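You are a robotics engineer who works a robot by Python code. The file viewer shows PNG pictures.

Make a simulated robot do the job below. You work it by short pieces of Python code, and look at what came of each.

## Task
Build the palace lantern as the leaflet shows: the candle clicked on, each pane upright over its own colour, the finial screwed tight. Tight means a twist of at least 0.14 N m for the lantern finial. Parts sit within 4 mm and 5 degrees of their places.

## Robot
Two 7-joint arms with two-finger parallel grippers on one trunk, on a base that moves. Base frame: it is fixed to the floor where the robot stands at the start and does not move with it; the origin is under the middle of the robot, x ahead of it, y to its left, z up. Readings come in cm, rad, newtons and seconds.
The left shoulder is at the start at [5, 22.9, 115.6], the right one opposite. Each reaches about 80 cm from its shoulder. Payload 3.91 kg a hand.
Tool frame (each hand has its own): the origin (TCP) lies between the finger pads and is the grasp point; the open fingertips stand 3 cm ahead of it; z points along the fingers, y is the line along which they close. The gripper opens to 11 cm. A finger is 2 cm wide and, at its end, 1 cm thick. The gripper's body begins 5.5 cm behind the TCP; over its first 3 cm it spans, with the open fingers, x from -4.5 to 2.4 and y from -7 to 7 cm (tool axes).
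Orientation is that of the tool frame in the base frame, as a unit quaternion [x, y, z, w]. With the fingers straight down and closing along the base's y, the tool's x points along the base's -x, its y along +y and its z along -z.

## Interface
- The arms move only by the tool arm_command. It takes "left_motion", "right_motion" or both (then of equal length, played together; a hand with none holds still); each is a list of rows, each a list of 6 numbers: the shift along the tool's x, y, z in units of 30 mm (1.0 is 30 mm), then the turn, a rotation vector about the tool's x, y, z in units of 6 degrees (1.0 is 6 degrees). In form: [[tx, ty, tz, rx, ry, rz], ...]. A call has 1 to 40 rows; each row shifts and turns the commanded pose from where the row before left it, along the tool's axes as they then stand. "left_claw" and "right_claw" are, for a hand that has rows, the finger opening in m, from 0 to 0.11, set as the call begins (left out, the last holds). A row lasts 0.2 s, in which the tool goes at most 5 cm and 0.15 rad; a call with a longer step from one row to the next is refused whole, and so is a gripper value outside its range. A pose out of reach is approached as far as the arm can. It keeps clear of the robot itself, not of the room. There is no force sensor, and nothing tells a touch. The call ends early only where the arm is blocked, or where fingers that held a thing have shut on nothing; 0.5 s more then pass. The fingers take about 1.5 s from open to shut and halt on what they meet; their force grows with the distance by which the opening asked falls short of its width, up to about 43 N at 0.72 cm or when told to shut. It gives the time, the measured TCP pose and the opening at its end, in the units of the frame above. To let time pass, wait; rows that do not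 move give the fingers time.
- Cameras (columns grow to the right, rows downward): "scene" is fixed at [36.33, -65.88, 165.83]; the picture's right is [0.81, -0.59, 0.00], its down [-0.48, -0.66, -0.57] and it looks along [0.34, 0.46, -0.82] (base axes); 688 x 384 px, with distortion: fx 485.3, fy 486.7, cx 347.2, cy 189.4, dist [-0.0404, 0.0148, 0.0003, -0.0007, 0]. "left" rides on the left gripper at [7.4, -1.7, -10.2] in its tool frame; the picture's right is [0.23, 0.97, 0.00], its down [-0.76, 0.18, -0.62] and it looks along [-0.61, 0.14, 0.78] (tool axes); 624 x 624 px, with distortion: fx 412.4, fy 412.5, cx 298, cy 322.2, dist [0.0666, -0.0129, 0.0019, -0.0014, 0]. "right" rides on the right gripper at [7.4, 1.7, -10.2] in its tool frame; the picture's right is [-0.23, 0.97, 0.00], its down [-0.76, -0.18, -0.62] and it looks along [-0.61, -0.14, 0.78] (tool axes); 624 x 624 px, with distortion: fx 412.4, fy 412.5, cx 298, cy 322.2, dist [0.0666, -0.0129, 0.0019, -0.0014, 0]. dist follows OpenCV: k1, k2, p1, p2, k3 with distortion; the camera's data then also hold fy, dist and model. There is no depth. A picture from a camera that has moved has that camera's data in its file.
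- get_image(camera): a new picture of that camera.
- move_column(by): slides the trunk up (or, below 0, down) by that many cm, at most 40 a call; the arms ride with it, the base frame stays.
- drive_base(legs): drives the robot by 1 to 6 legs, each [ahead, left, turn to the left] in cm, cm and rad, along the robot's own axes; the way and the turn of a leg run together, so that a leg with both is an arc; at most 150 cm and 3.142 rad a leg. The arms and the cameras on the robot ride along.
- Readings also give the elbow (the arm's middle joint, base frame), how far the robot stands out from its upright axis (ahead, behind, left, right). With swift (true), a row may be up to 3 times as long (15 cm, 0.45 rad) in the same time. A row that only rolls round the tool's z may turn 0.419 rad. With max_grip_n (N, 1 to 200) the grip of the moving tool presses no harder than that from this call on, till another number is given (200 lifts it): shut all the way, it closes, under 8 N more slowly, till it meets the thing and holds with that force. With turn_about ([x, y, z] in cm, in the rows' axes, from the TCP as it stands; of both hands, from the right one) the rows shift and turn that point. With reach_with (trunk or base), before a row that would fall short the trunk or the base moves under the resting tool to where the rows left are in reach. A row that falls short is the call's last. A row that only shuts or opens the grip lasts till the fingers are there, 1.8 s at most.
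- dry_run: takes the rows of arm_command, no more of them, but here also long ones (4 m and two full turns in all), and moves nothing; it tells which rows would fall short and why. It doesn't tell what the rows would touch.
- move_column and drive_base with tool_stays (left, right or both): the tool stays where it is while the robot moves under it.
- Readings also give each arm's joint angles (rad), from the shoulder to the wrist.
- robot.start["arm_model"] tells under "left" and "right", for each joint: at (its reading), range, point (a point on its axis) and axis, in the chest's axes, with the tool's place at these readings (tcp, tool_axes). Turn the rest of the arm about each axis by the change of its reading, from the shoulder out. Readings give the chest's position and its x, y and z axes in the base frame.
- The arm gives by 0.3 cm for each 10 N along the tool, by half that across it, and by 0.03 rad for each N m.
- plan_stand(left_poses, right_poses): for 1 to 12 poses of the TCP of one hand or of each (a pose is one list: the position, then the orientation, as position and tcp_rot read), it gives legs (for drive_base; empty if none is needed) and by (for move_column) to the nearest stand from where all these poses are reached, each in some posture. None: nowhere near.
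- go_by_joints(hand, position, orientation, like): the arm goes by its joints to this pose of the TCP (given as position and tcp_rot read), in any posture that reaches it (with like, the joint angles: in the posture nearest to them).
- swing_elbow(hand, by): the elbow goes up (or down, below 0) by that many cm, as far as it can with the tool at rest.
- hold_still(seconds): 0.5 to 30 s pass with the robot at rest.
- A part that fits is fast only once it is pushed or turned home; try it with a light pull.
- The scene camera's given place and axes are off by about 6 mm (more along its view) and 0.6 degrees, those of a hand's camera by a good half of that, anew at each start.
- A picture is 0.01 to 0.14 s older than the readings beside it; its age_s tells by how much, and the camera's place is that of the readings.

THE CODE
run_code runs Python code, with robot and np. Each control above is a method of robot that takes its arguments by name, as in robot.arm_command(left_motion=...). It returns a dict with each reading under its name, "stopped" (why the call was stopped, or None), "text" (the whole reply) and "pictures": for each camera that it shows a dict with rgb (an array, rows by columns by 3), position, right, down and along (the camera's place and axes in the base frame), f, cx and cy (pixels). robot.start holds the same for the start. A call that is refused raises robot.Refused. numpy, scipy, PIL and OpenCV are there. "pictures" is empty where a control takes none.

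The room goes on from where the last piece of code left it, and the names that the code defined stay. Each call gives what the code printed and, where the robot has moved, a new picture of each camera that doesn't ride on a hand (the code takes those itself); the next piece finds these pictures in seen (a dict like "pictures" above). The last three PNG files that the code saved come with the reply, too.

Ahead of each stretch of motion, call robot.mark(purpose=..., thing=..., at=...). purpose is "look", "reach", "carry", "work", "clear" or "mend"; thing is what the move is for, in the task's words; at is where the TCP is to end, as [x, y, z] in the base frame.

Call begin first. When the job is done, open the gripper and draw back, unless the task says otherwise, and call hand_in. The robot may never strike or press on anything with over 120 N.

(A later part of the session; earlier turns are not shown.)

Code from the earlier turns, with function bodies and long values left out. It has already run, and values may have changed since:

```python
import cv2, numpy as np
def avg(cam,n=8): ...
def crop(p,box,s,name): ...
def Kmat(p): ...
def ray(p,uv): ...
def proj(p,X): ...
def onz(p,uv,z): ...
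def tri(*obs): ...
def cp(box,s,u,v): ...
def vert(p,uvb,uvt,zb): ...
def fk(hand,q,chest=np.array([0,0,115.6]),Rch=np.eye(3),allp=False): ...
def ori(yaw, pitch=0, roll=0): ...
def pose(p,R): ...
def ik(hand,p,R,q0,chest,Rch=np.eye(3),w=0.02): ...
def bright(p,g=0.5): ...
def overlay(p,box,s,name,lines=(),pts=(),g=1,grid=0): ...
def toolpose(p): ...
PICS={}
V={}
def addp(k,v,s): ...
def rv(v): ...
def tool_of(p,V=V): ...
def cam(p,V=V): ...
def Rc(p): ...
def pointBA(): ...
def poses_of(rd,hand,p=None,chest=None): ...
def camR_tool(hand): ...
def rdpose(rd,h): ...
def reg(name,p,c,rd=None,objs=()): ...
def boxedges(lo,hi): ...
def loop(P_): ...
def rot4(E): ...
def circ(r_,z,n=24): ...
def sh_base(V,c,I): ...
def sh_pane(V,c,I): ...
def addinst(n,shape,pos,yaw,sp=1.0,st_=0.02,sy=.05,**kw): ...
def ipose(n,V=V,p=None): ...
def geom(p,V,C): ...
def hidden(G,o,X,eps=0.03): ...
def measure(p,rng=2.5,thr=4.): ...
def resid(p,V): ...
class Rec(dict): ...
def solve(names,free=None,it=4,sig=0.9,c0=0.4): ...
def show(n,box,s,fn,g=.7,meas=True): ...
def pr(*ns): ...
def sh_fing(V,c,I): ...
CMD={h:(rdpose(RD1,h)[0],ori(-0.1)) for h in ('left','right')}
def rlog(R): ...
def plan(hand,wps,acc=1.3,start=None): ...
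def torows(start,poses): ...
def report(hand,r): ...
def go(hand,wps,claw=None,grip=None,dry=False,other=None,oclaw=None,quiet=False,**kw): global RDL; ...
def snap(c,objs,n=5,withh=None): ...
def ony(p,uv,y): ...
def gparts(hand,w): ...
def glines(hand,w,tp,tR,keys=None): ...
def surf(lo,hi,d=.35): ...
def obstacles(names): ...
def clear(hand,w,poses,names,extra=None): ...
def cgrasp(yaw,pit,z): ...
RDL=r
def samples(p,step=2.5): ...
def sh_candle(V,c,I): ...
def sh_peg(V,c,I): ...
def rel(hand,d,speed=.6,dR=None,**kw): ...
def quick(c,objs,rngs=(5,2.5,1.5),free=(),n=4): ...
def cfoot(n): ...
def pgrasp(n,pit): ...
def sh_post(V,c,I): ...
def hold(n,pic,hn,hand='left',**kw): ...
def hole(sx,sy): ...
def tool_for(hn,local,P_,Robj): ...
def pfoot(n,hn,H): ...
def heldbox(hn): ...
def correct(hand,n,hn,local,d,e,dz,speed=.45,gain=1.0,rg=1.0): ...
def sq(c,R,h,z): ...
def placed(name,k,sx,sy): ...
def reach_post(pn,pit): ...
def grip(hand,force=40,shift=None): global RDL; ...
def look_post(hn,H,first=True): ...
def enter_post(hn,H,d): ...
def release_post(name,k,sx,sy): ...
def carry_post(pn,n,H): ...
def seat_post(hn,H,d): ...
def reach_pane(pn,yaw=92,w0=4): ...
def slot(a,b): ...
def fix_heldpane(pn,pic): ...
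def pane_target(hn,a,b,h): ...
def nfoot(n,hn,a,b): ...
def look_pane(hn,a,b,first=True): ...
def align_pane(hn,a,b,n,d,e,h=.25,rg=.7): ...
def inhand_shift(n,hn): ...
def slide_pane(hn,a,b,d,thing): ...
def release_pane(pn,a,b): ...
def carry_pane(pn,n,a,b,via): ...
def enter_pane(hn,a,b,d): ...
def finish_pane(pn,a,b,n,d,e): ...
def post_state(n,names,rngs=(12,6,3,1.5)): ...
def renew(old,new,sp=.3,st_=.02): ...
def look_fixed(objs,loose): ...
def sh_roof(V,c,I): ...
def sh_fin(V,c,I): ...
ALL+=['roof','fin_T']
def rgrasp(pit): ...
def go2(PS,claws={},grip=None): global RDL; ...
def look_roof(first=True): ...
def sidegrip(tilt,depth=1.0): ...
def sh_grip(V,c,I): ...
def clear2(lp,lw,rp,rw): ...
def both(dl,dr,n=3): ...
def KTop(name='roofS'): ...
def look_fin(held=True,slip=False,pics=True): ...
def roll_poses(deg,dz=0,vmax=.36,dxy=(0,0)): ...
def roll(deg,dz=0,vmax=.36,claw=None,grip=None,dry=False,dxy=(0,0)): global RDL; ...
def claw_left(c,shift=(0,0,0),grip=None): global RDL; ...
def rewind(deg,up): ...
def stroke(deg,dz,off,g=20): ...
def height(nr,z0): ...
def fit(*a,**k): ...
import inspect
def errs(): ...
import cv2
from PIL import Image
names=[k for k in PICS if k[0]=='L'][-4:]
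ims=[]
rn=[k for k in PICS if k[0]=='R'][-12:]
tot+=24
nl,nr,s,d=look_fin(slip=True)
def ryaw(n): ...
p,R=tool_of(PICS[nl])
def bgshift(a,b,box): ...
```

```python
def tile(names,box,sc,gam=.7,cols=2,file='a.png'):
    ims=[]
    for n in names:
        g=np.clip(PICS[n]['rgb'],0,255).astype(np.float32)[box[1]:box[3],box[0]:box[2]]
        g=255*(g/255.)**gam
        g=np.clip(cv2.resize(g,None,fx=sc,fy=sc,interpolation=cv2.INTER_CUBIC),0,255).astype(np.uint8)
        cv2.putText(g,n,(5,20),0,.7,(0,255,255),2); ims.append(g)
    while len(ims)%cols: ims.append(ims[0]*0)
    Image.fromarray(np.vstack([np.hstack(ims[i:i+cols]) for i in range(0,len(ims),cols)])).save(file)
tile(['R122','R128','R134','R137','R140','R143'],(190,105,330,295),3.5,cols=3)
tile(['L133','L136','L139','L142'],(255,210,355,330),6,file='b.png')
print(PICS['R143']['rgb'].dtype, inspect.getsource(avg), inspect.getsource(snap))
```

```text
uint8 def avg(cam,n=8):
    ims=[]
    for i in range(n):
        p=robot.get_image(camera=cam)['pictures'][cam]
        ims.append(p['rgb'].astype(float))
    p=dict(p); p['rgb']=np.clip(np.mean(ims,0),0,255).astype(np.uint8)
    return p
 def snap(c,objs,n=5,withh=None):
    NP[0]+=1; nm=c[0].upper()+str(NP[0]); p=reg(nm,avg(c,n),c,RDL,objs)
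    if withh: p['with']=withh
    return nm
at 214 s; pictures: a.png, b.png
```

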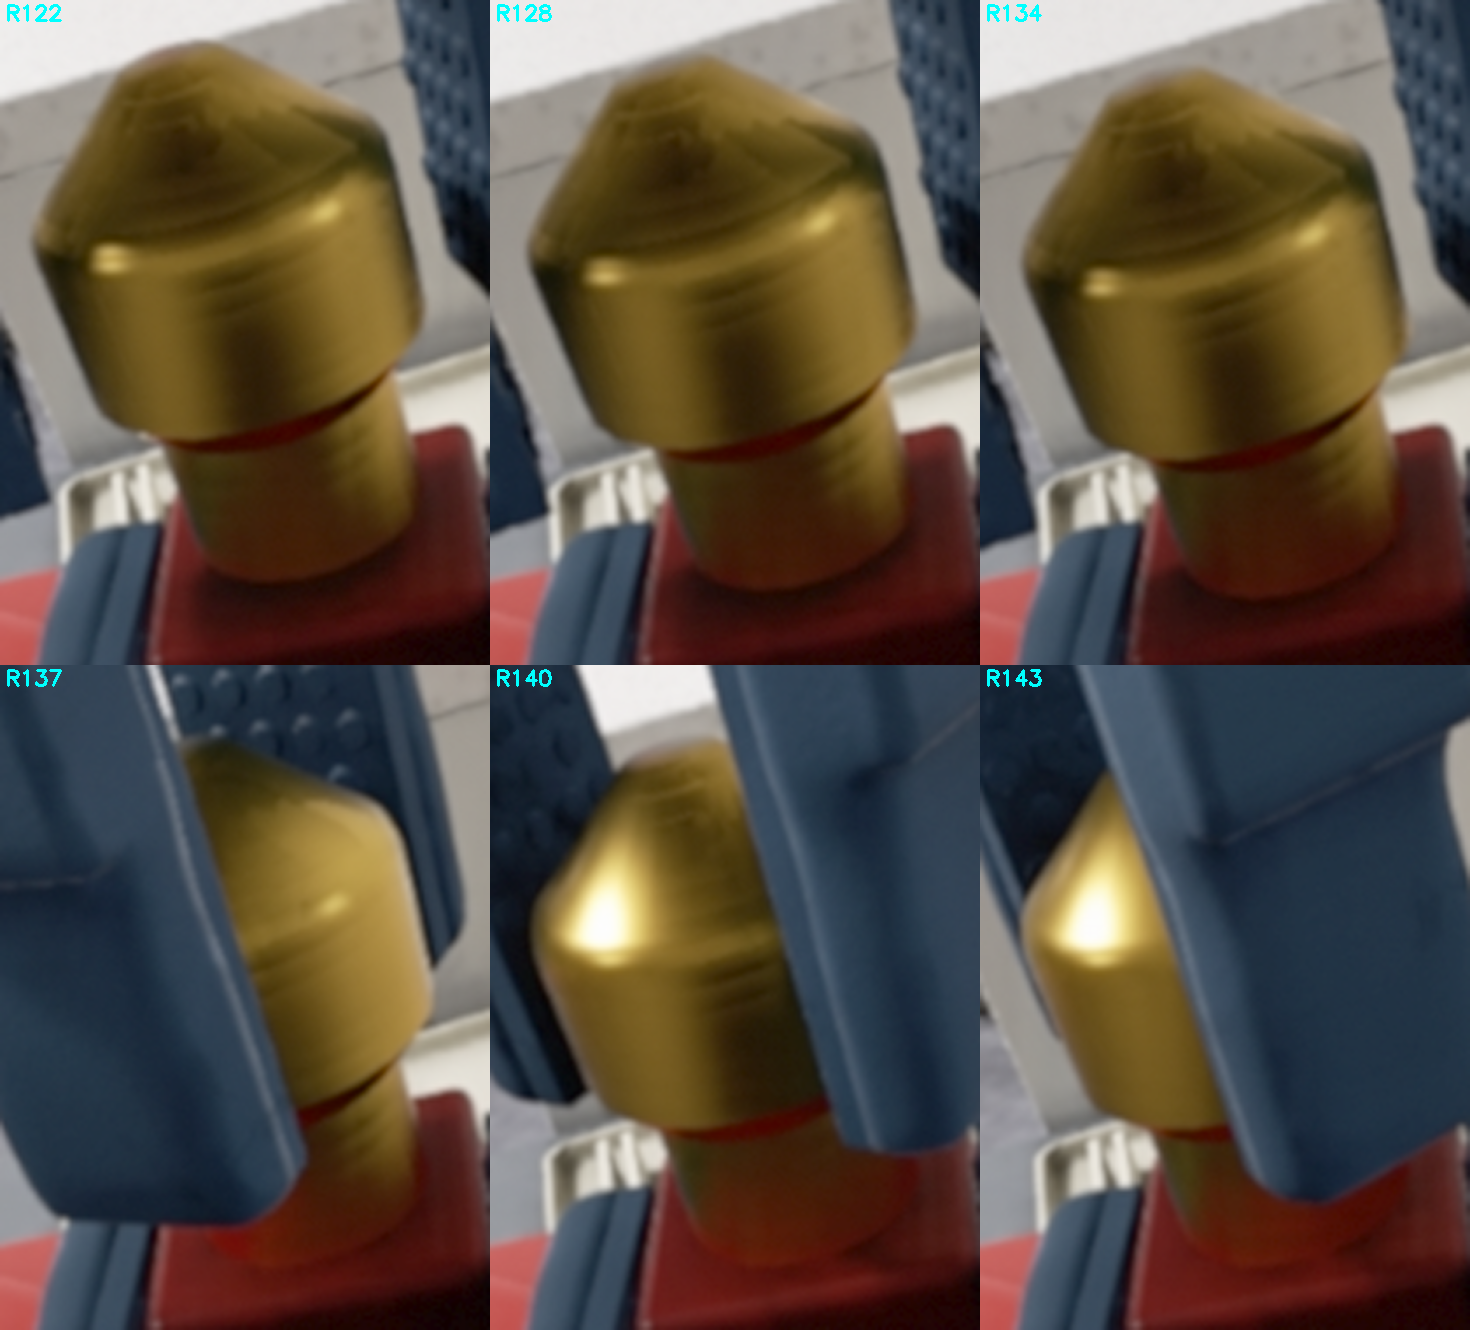

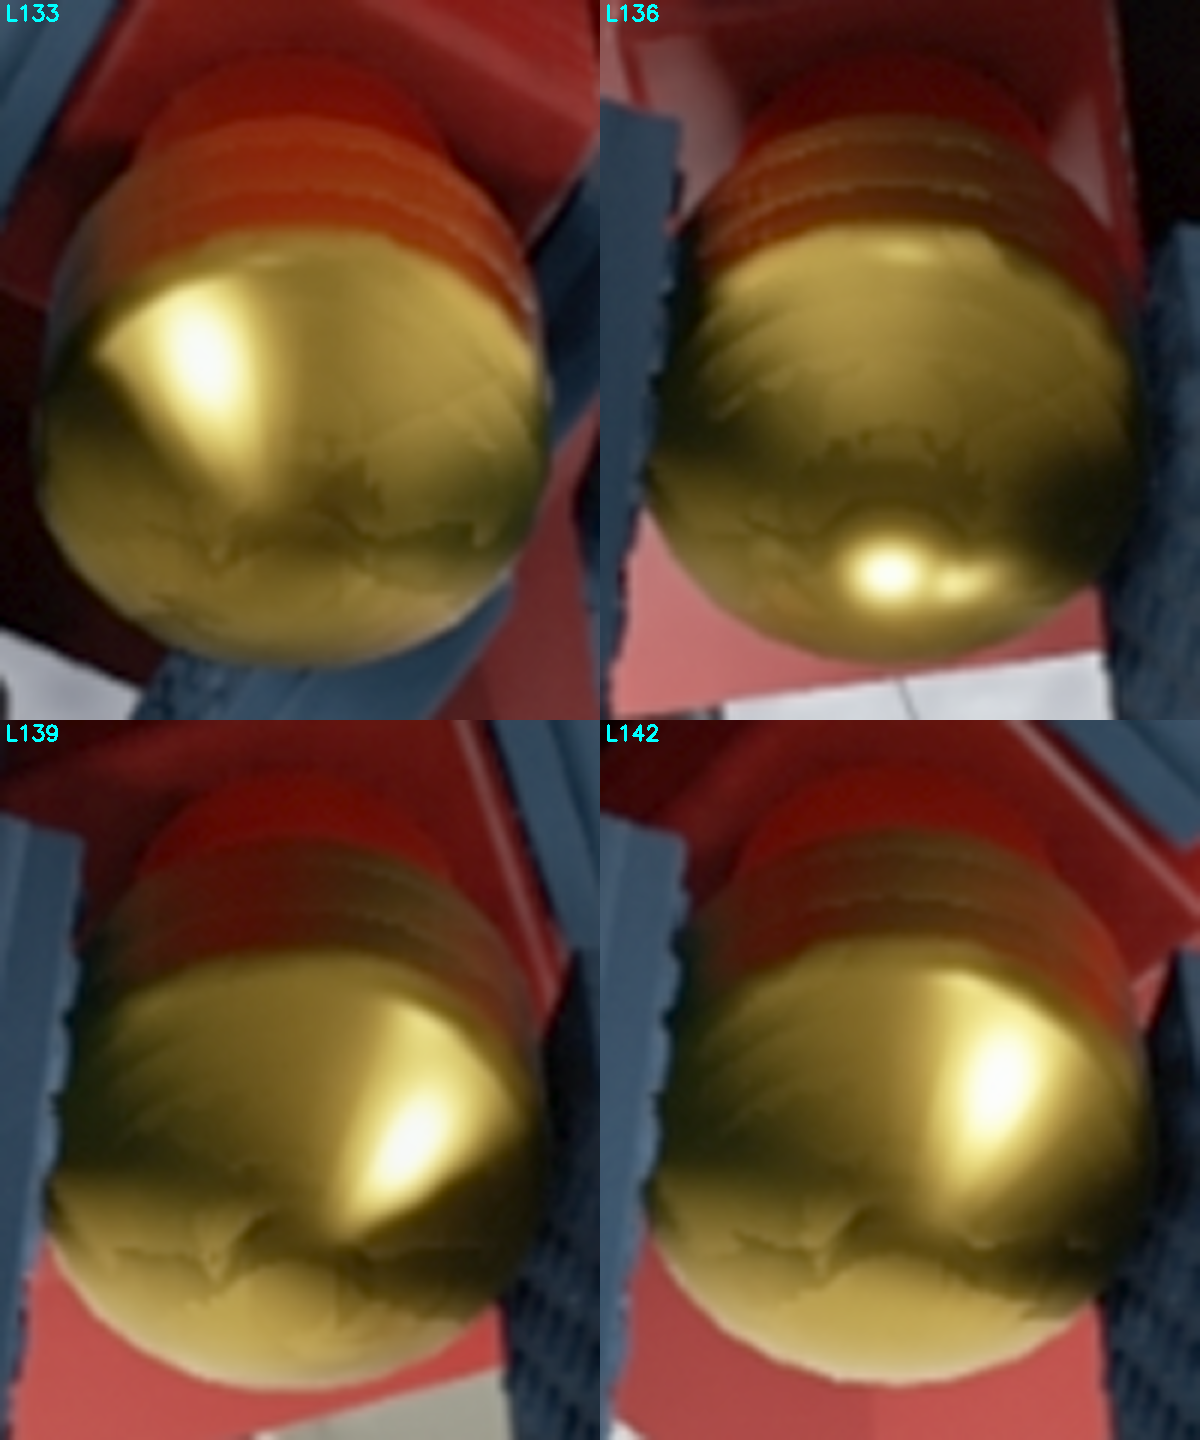

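```python
from scipy.ndimage import map_coordinates, gaussian_filter1d
def edge_y(n,x0,x1,y0,y1,ch=1,sign=-1):
    g=PICS[n]['rgb'].astype(float)[:,:,ch]; out=[]
    for x in range(x0,x1):
        dg=sign*np.diff(gaussian_filter1d(g[y0:y1,x],.8)); j=dg[1:-1].argmax()+1
        out.append(y0+.5+j+.5*(dg[j-1]-dg[j+1])/(dg[j-1]-2*dg[j]+dg[j+1]))
    return round(np.mean(out),2)
for n in ['R116','R122','R128','R134','R137','R140','R143']:
    print(n,'shoulder L',edge_y(n,244,254,220,246),'shoulder R',edge_y(n,280,288,215,240),'knob far edge',edge_y(n,313,320,220,235,2))
# facet phase on the lower silhouette in left camera
def sil(n):
    g=PICS[n]['rgb'].astype(float); f=(g[:,:,1]-g[:,:,2])/(g.sum(2)+1)
    th=np.radians(np.arange(35,150,1.0)); pts=[]
    for t in th:
        rr=np.arange(30,50,.25); xs=304+rr*np.cos(t); ys=282+rr*np.sin(t)
        v=gaussian_filter1d(map_coordinates(f,[ys,xs],order=3),3); dg=-np.diff(v); j=dg[1:-1].argmax()+1
        r=rr[j]+.125+.25*.5*(dg[j-1]-dg[j+1])/(dg[j-1]-2*dg[j]+dg[j+1]); pts.append(r)
    pts=np.array(pts); return np.degrees(th),pts-np.polyval(np.polyfit(th,pts,4),th)
im=np.full((700,1200,3),255,np.uint8)
for k,n in enumerate(['L136','L139','L142']):
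    t,r=sil(n)
    P=np.c_[(t-35)*10+20,120+k*220-r*200].astype(np.int32); cv2.polylines(im,[P],False,(200,0,0),2); cv2.putText(im,n,(5,40+220*k),0,.7,(0,0,0),2)
for x in range(40,150,10): cv2.line(im,((x-35)*10+20,0),((x-35)*10+20,700),(200,200,200),1)
Image.fromarray(im).save('a.png')
```

```text
R116 shoulder L 227.0 shoulder R 217.13 knob far edge 226.31
R122 shoulder L 229.83 shoulder R 220.2 knob far edge 226.34
R128 shoulder L 232.76 shoulder R 223.5 knob far edge 226.38
R134 shoulder L 235.73 shoulder R 226.77 knob far edge 226.34
R137 shoulder L 228.47 shoulder R 227.98 knob far edge 226.35
R140 shoulder L 236.96 shoulder R 224.75 knob far edge 225.24
R143 shoulder L 236.97 shoulder R 234.33 knob far edge 227.92
at 214 s; pictures: a.png
```

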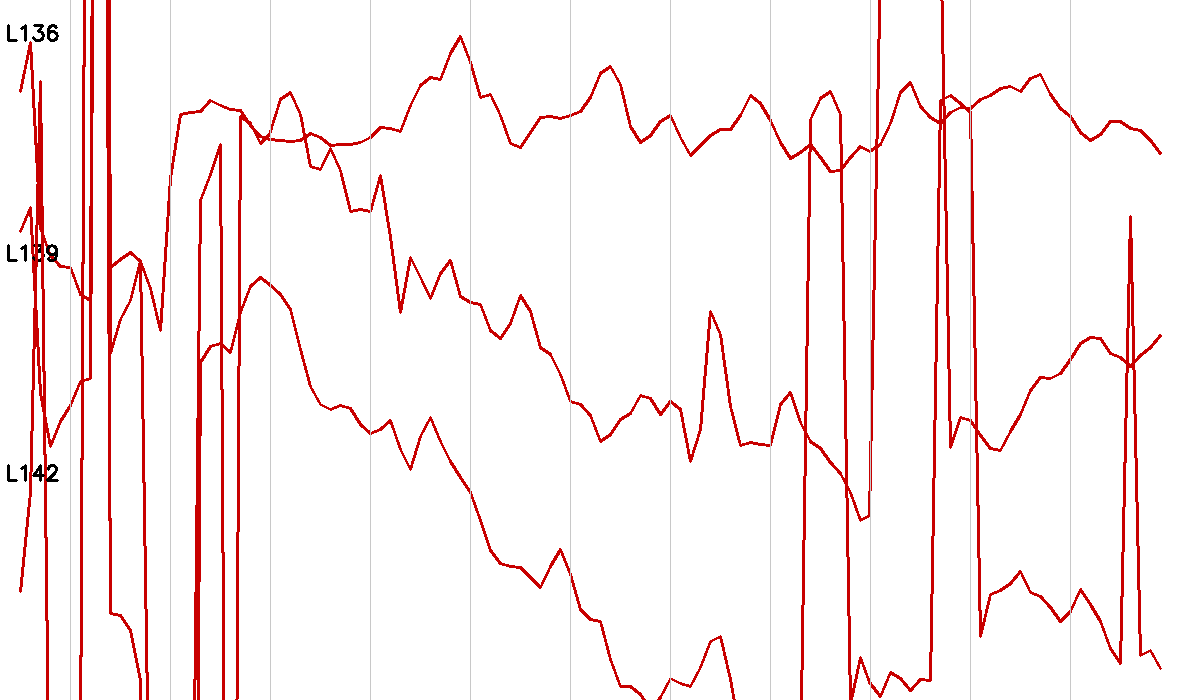

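```python
robot.mark(purpose='work',thing='finial',at=[59.1,-38.8,103.9])
roll(36,0,vmax=.09,claw=0,grip=32); tot+=36
print(tot,np.round(errs(),1))
nl,nr,s,d=look_fin(slip=True)
print(nr,ryaw(nr), bgshift('R134',nr,(440,130,540,250)))
p,R=tool_of(PICS[nl]); print(nl,p,round(np.degrees(np.arctan2(R[1,0],R[0,0])),3), np.round(rlog(R@CMD['left'][1].T)*1000,1))
print('shoulder L',edge_y(nr,244,254,220,246),'shoulder R',edge_y(nr,280,288,215,240))
```

```text
t=216.3 left pos [ 59.11 -38.81 103.93] err [ 0.027  0.002 -0.225] rot err mrad [ 1.8 -2.2 15.1] w 2.83 q [1.744, -0.068, -1.564, 1.164, -1.414, 1.634, -2.094] elb [47.5, -11.33, 120.52] chest z 115.52 
t=216.3 right pos [ 58.85 -40.89  98.85] err [-0.075 -0.118  0.155] rot err mrad [ -1.4  -0.2 -10.2] w 3.19 q [0.714, 0.913, -0.918, 1.738, -0.592, 0.77, -1.496] elb [31.29, -76.53, 101.23] chest z 115.52 
290 [ 15.1 -10.2]
finial-knob [0.002 0.033 0.077] axis [-0.005 -0.002  1.   ] | roof [-0.031  0.073 15.328] yaw -0.48
fin_H [ 0.027 -0.006 -4.474  0.083 -0.155  0.   ] +- [0.016 0.015 0.023 0.28  0.256 0.   ]
R146 (array([ 58.844, -40.931,  98.702]), array([-1.7,  0.4, -9.1])) (0.99, array([-2.82, -0.08], dtype=float32))
L145 [ 59.107 -38.821 103.956] 168.903 [ 1.  -2.3 15.8]
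shoulder L 229.19 shoulder R 227.18
at 216 s; pictures: scene, a.png, b.png
```

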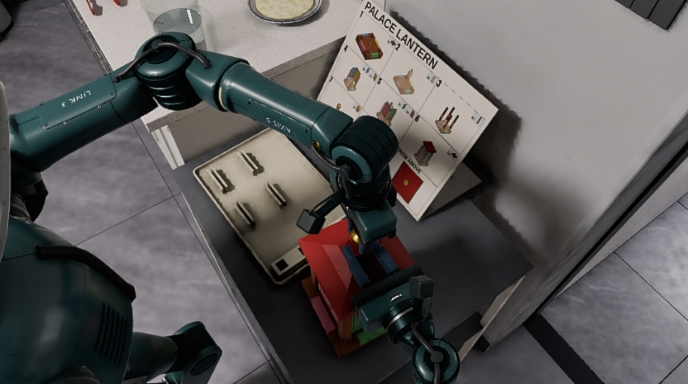

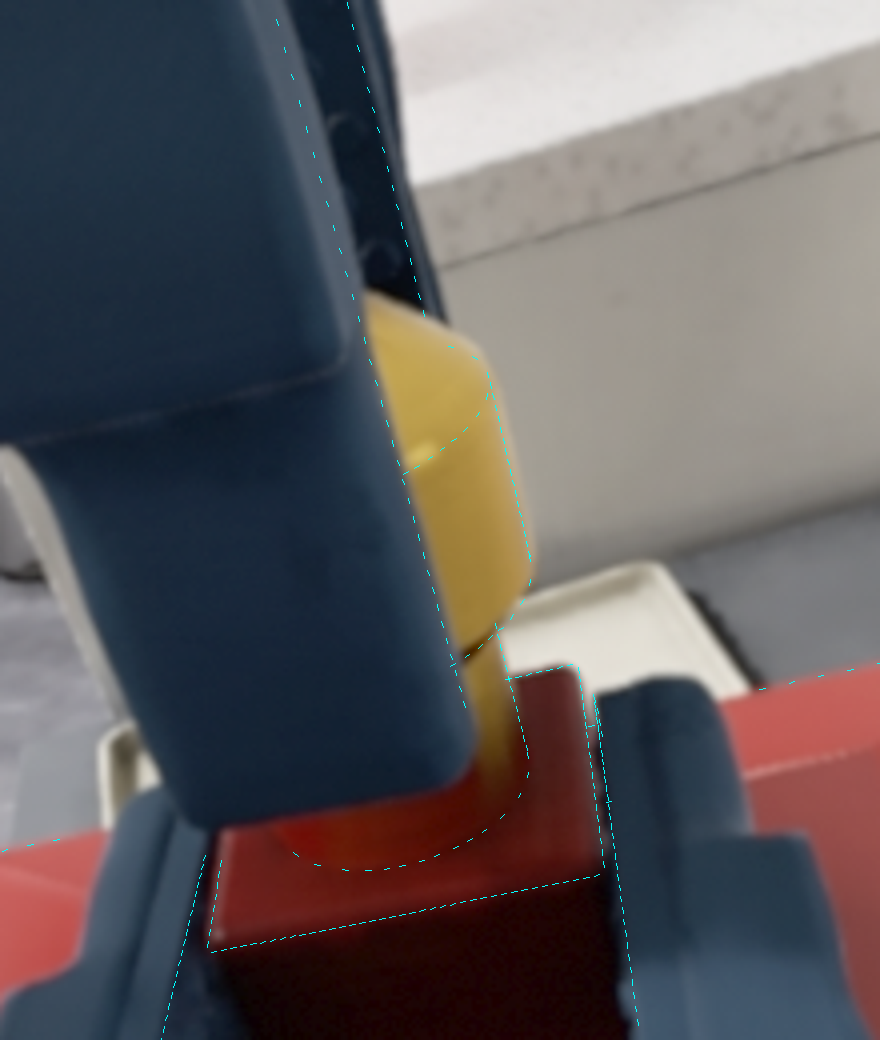

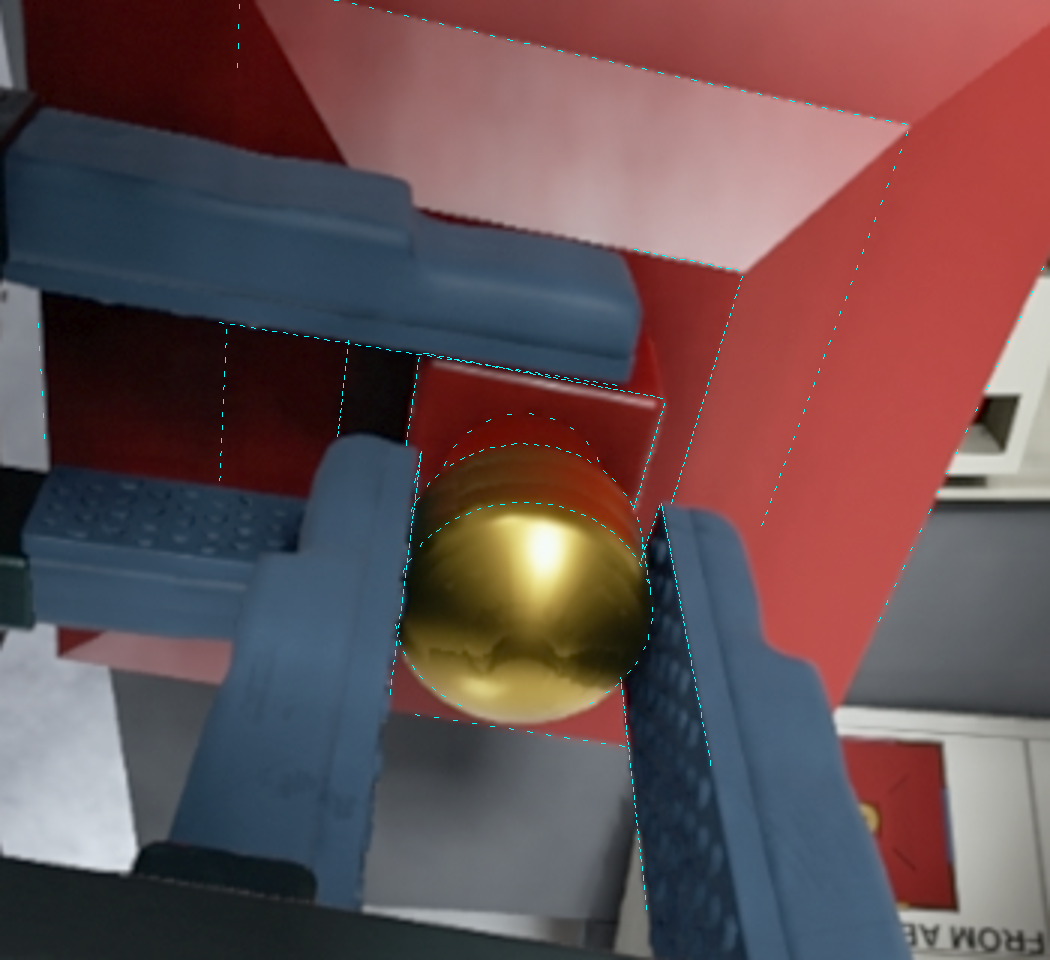

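```python
pl,Rl=CMD['left']; prr,Rr=CMD['right']
PL=plan('left',[(pl+[0,0,8],None,2.5,3),(np.array([45,-20,115.]),None,4.0,0)])
PR=plan('right',[(prr-Rr[:,2]*7+[0,0,1.2],None,2.2,2.5),(np.array([54.5,-60,105.]),None,3.2,0)])
n=max(len(PL),len(PR)); print(len(PL),len(PR)); PL+=[PL[-1]]*(n-len(PL)); PR+=[PR[-1]]*(n-len(PR))
cl=clear('left',5.5,PL,ALL); cr=clear('right',5.5,PR,ALL); print(cl); print(cr)
t=robot.dry_run(left_motion=torows(CMD['left'],PL),right_motion=torows(CMD['right'],PR))['text']; print(t)
```

```text
12 10
[(2.75, 'roof15', 'f-10', 0), (8.21, 'uNR', 'f-10', 0), (8.27, 'uFL', 'f10', 0), (8.39, 'uNL', 'f10', 0)]
[(0.56, 'roof15', 'f-10', 0), (3.05, 'uFR', 'body', 0), (3.11, 'uNR', 'body', 0), (3.83, 's_green2', 'box', 0)]
every row is in reach
at 216 s; pictures: scene
```

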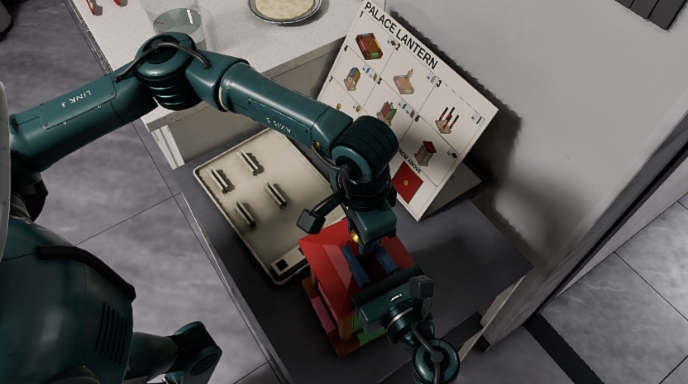

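```python
robot.mark(purpose='clear',thing='finial',at=[45,-20,115])
claw_left(5.5)
PL=plan('left',[(pl+[0,0,8],None,2.5,3),(np.array([45,-20,115.]),None,3.2,0)])
PR=[CMD['right']]*4+plan('right',[(prr-Rr[:,2]*7+[0,0,1.2],None,2.2,2.5),(np.array([54.5,-60,105.]),None,3.2,0)])
n=max(len(PL),len(PR)); PL+=[PL[-1]]*(n-len(PL)); PR+=[PR[-1]]*(n-len(PR))
r=go2({'left':PL,'right':PR},{'right':5.5})
fl=avg('left',6); fr=avg('right',6)
Image.fromarray(fl['rgb']).resize((1100,1100),Image.BICUBIC).save('a.png'); Image.fromarray(fr['rgb']).resize((1100,1100),Image.BICUBIC).save('b.png')
```

```text
t=217.0 left pos [ 59.08 -38.97 103.87] err [-0.003 -0.158 -0.285] rot err mrad [ 1.8 -2.2  9.1] w 5.45 q [1.744, -0.068, -1.564, 1.164, -1.414, 1.634, -2.105] elb [47.5, -11.33, 120.52] chest z 115.52 
t=220.3 left pos [ 44.8  -19.96 114.95] err [-0.2   0.04 -0.05] rot err mrad [4.2 1.6 7.1] w 5.45 q [2.009, 0.607, -1.407, 2.023, -1.056, 1.772, -1.843] elb [41.14, 8.89, 126.91] chest z 115.54 
t=220.3 right pos [ 54.57 -60.08 105.04] err [ 0.07 -0.08  0.04] rot err mrad [-2.4 -0.8 -1.1] w 5.5 q [0.525, 1.356, -0.646, 1.648, -0.237, 1.22, -1.646] elb [22.13, -83.08, 109.72] chest z 115.54
at 220 s; pictures: scene, a.png, b.png
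```

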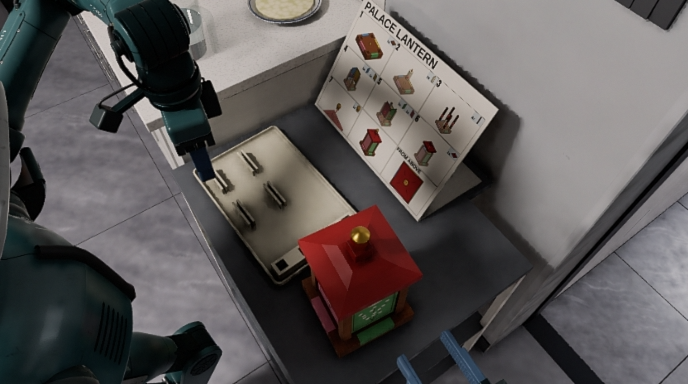

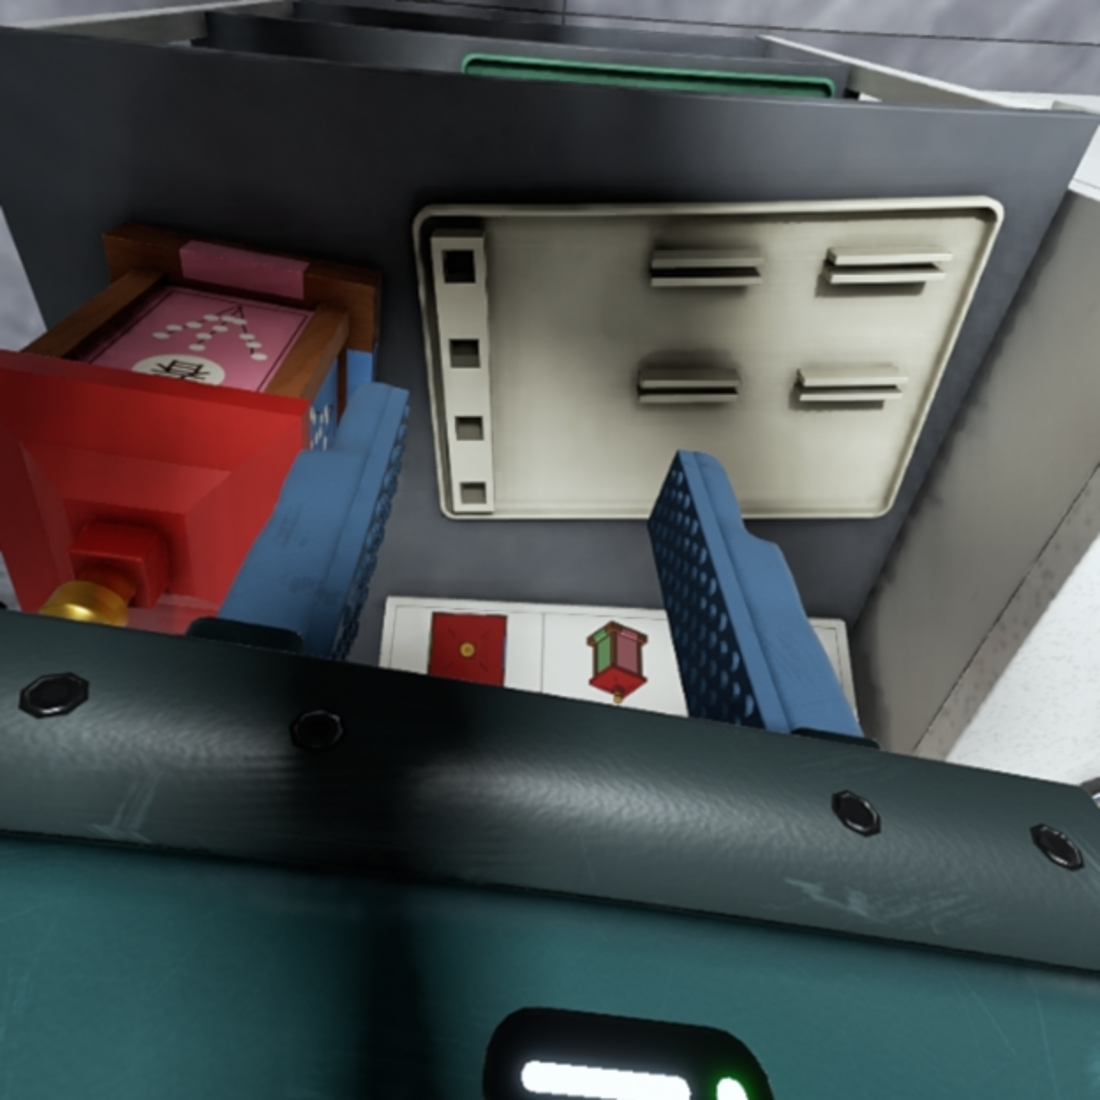

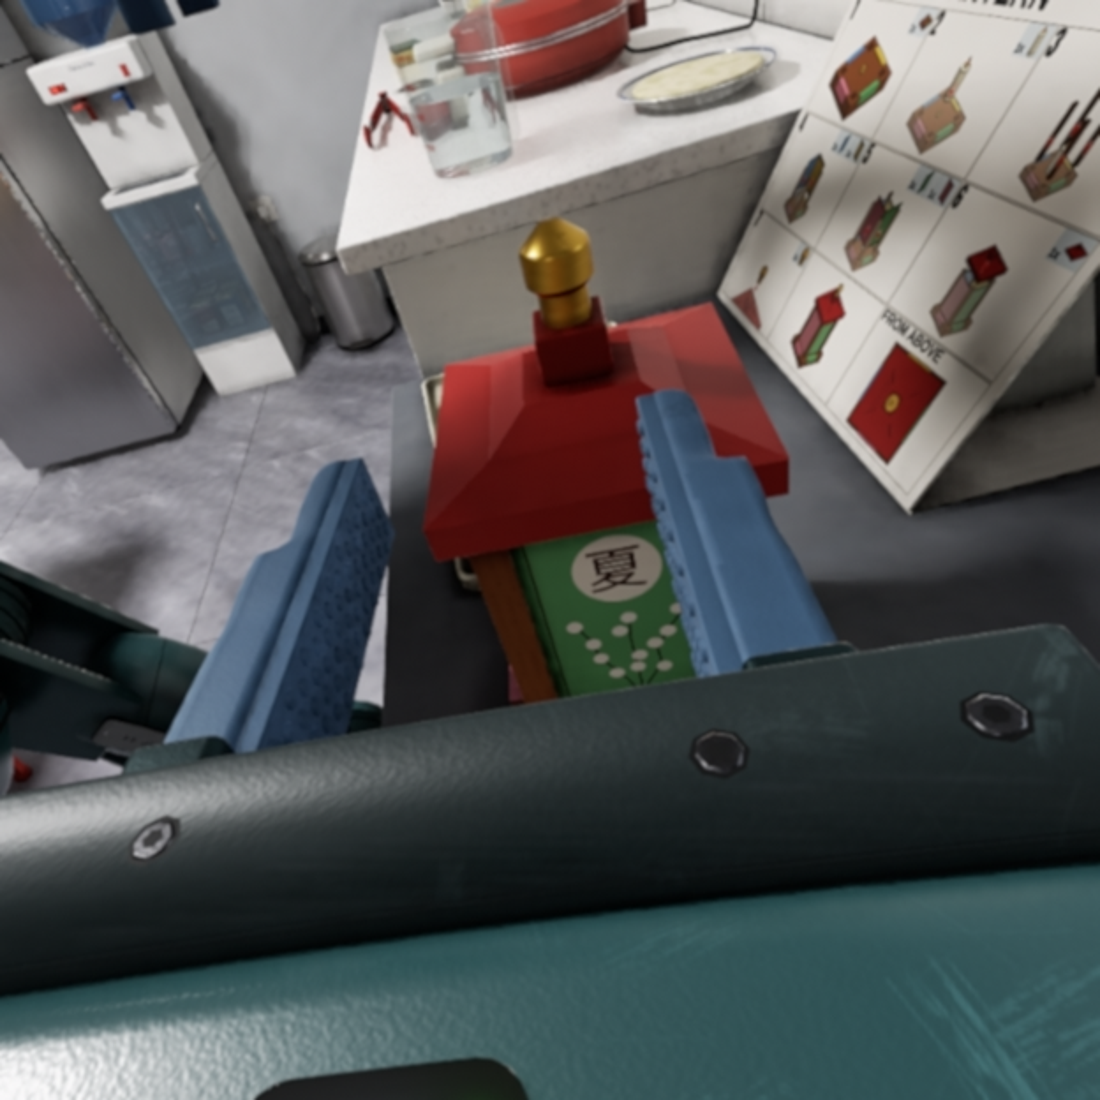

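```python
old=[a for a in ALL if a.startswith('roof')][0]; renew(old,'roofEnd',.4,.02)
addinst('fin_end',sh_fin,KTop('roofEnd')+[0,0,.05],0,sp=.3,st_=.02,sy=0)
ob=ALL+['fin_end']
nl=snap('left',ob); nr=snap('right',ob); s=snap('scene',ob,10,{'right':nr,'left':nl})
fit([nl,nr,s],free=lambda k:k.startswith((nl+'.',nr+'.','roofEnd.','fin_end.')),rngs=(6,3,1.5))
t,R=ipose('roofEnd'); print('roof-base',t-ipose('base')[0],'tilt deg',np.degrees(np.arccos(R[2,2])),'yaw',np.degrees(V['roofEnd.yaw']-V['base.yaw']))
t,R=ipose('fin_end'); print('finial-knob',t-KTop('roofEnd'),'tilt',np.degrees(np.arccos(R[2,2])))
show(s,(280,190,440,370),6,'a.png'); show(nl,(0,100,260,370),4,'b.png'); show(nr,(220,110,470,410),4,'c.png')
```

```text
roof-base [-0.076  0.026 15.342] tilt deg 0.17695005005929781 yaw 0.02153736121506363
finial-knob [-0.024 -0.022  0.171] tilt 0.4426660732214832
at 220 s; pictures: a.png, b.png, c.png
```

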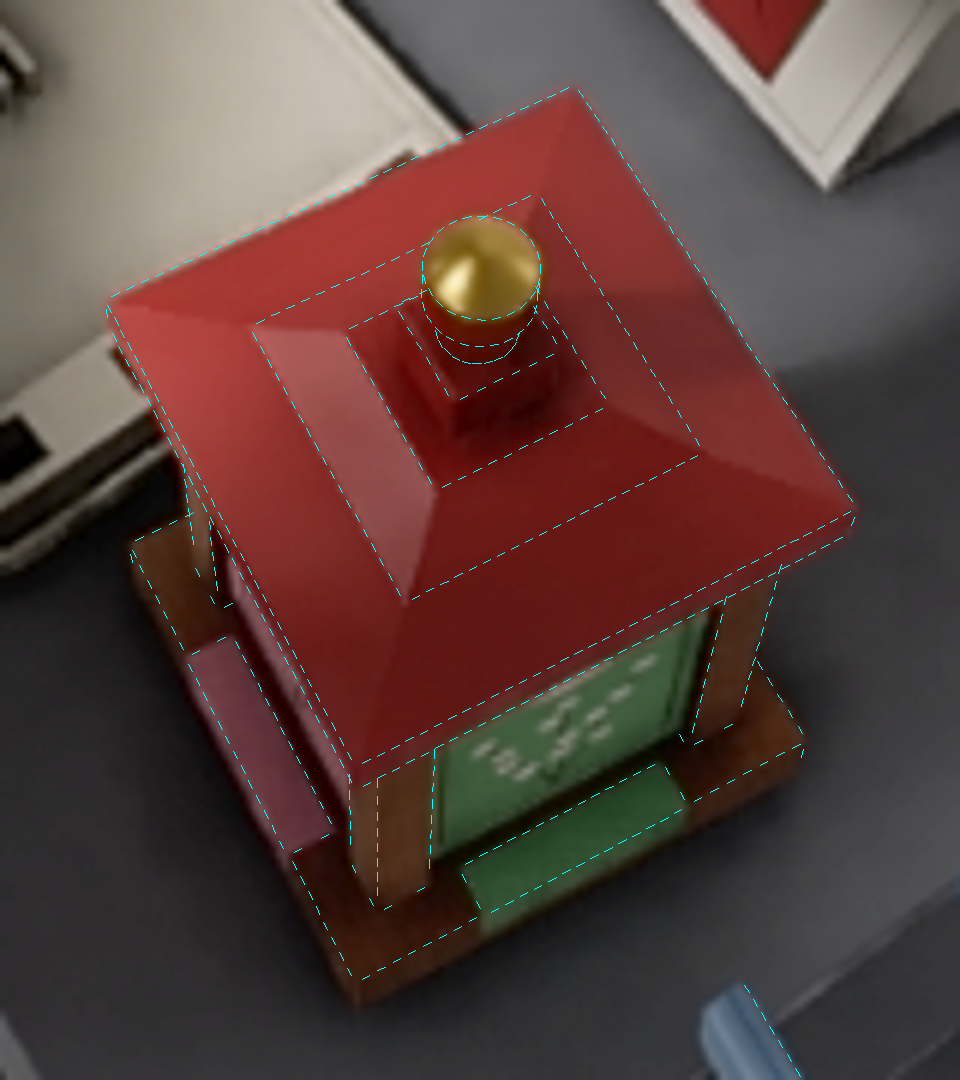

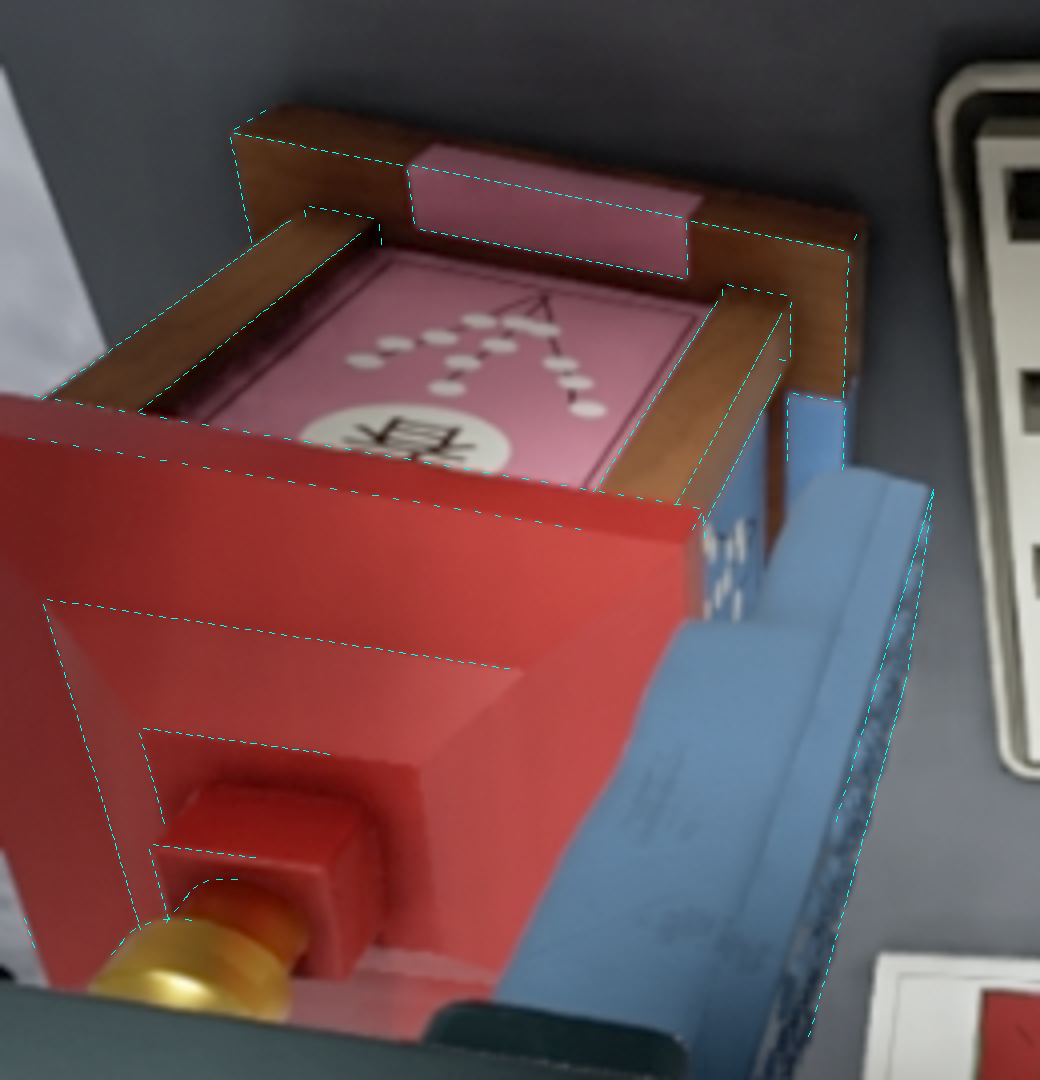

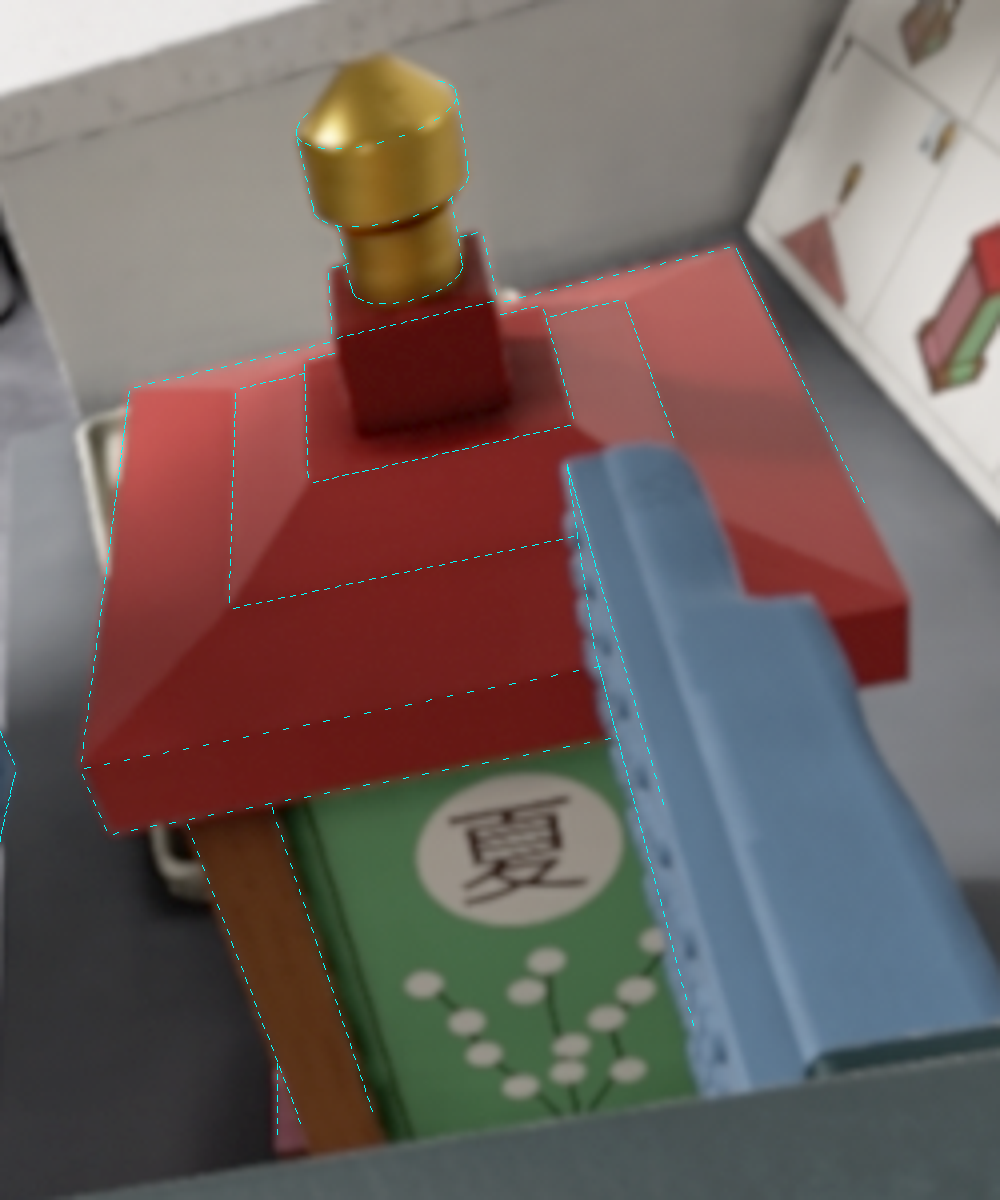

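Request:
hand_in()

```text
Handed in.
```

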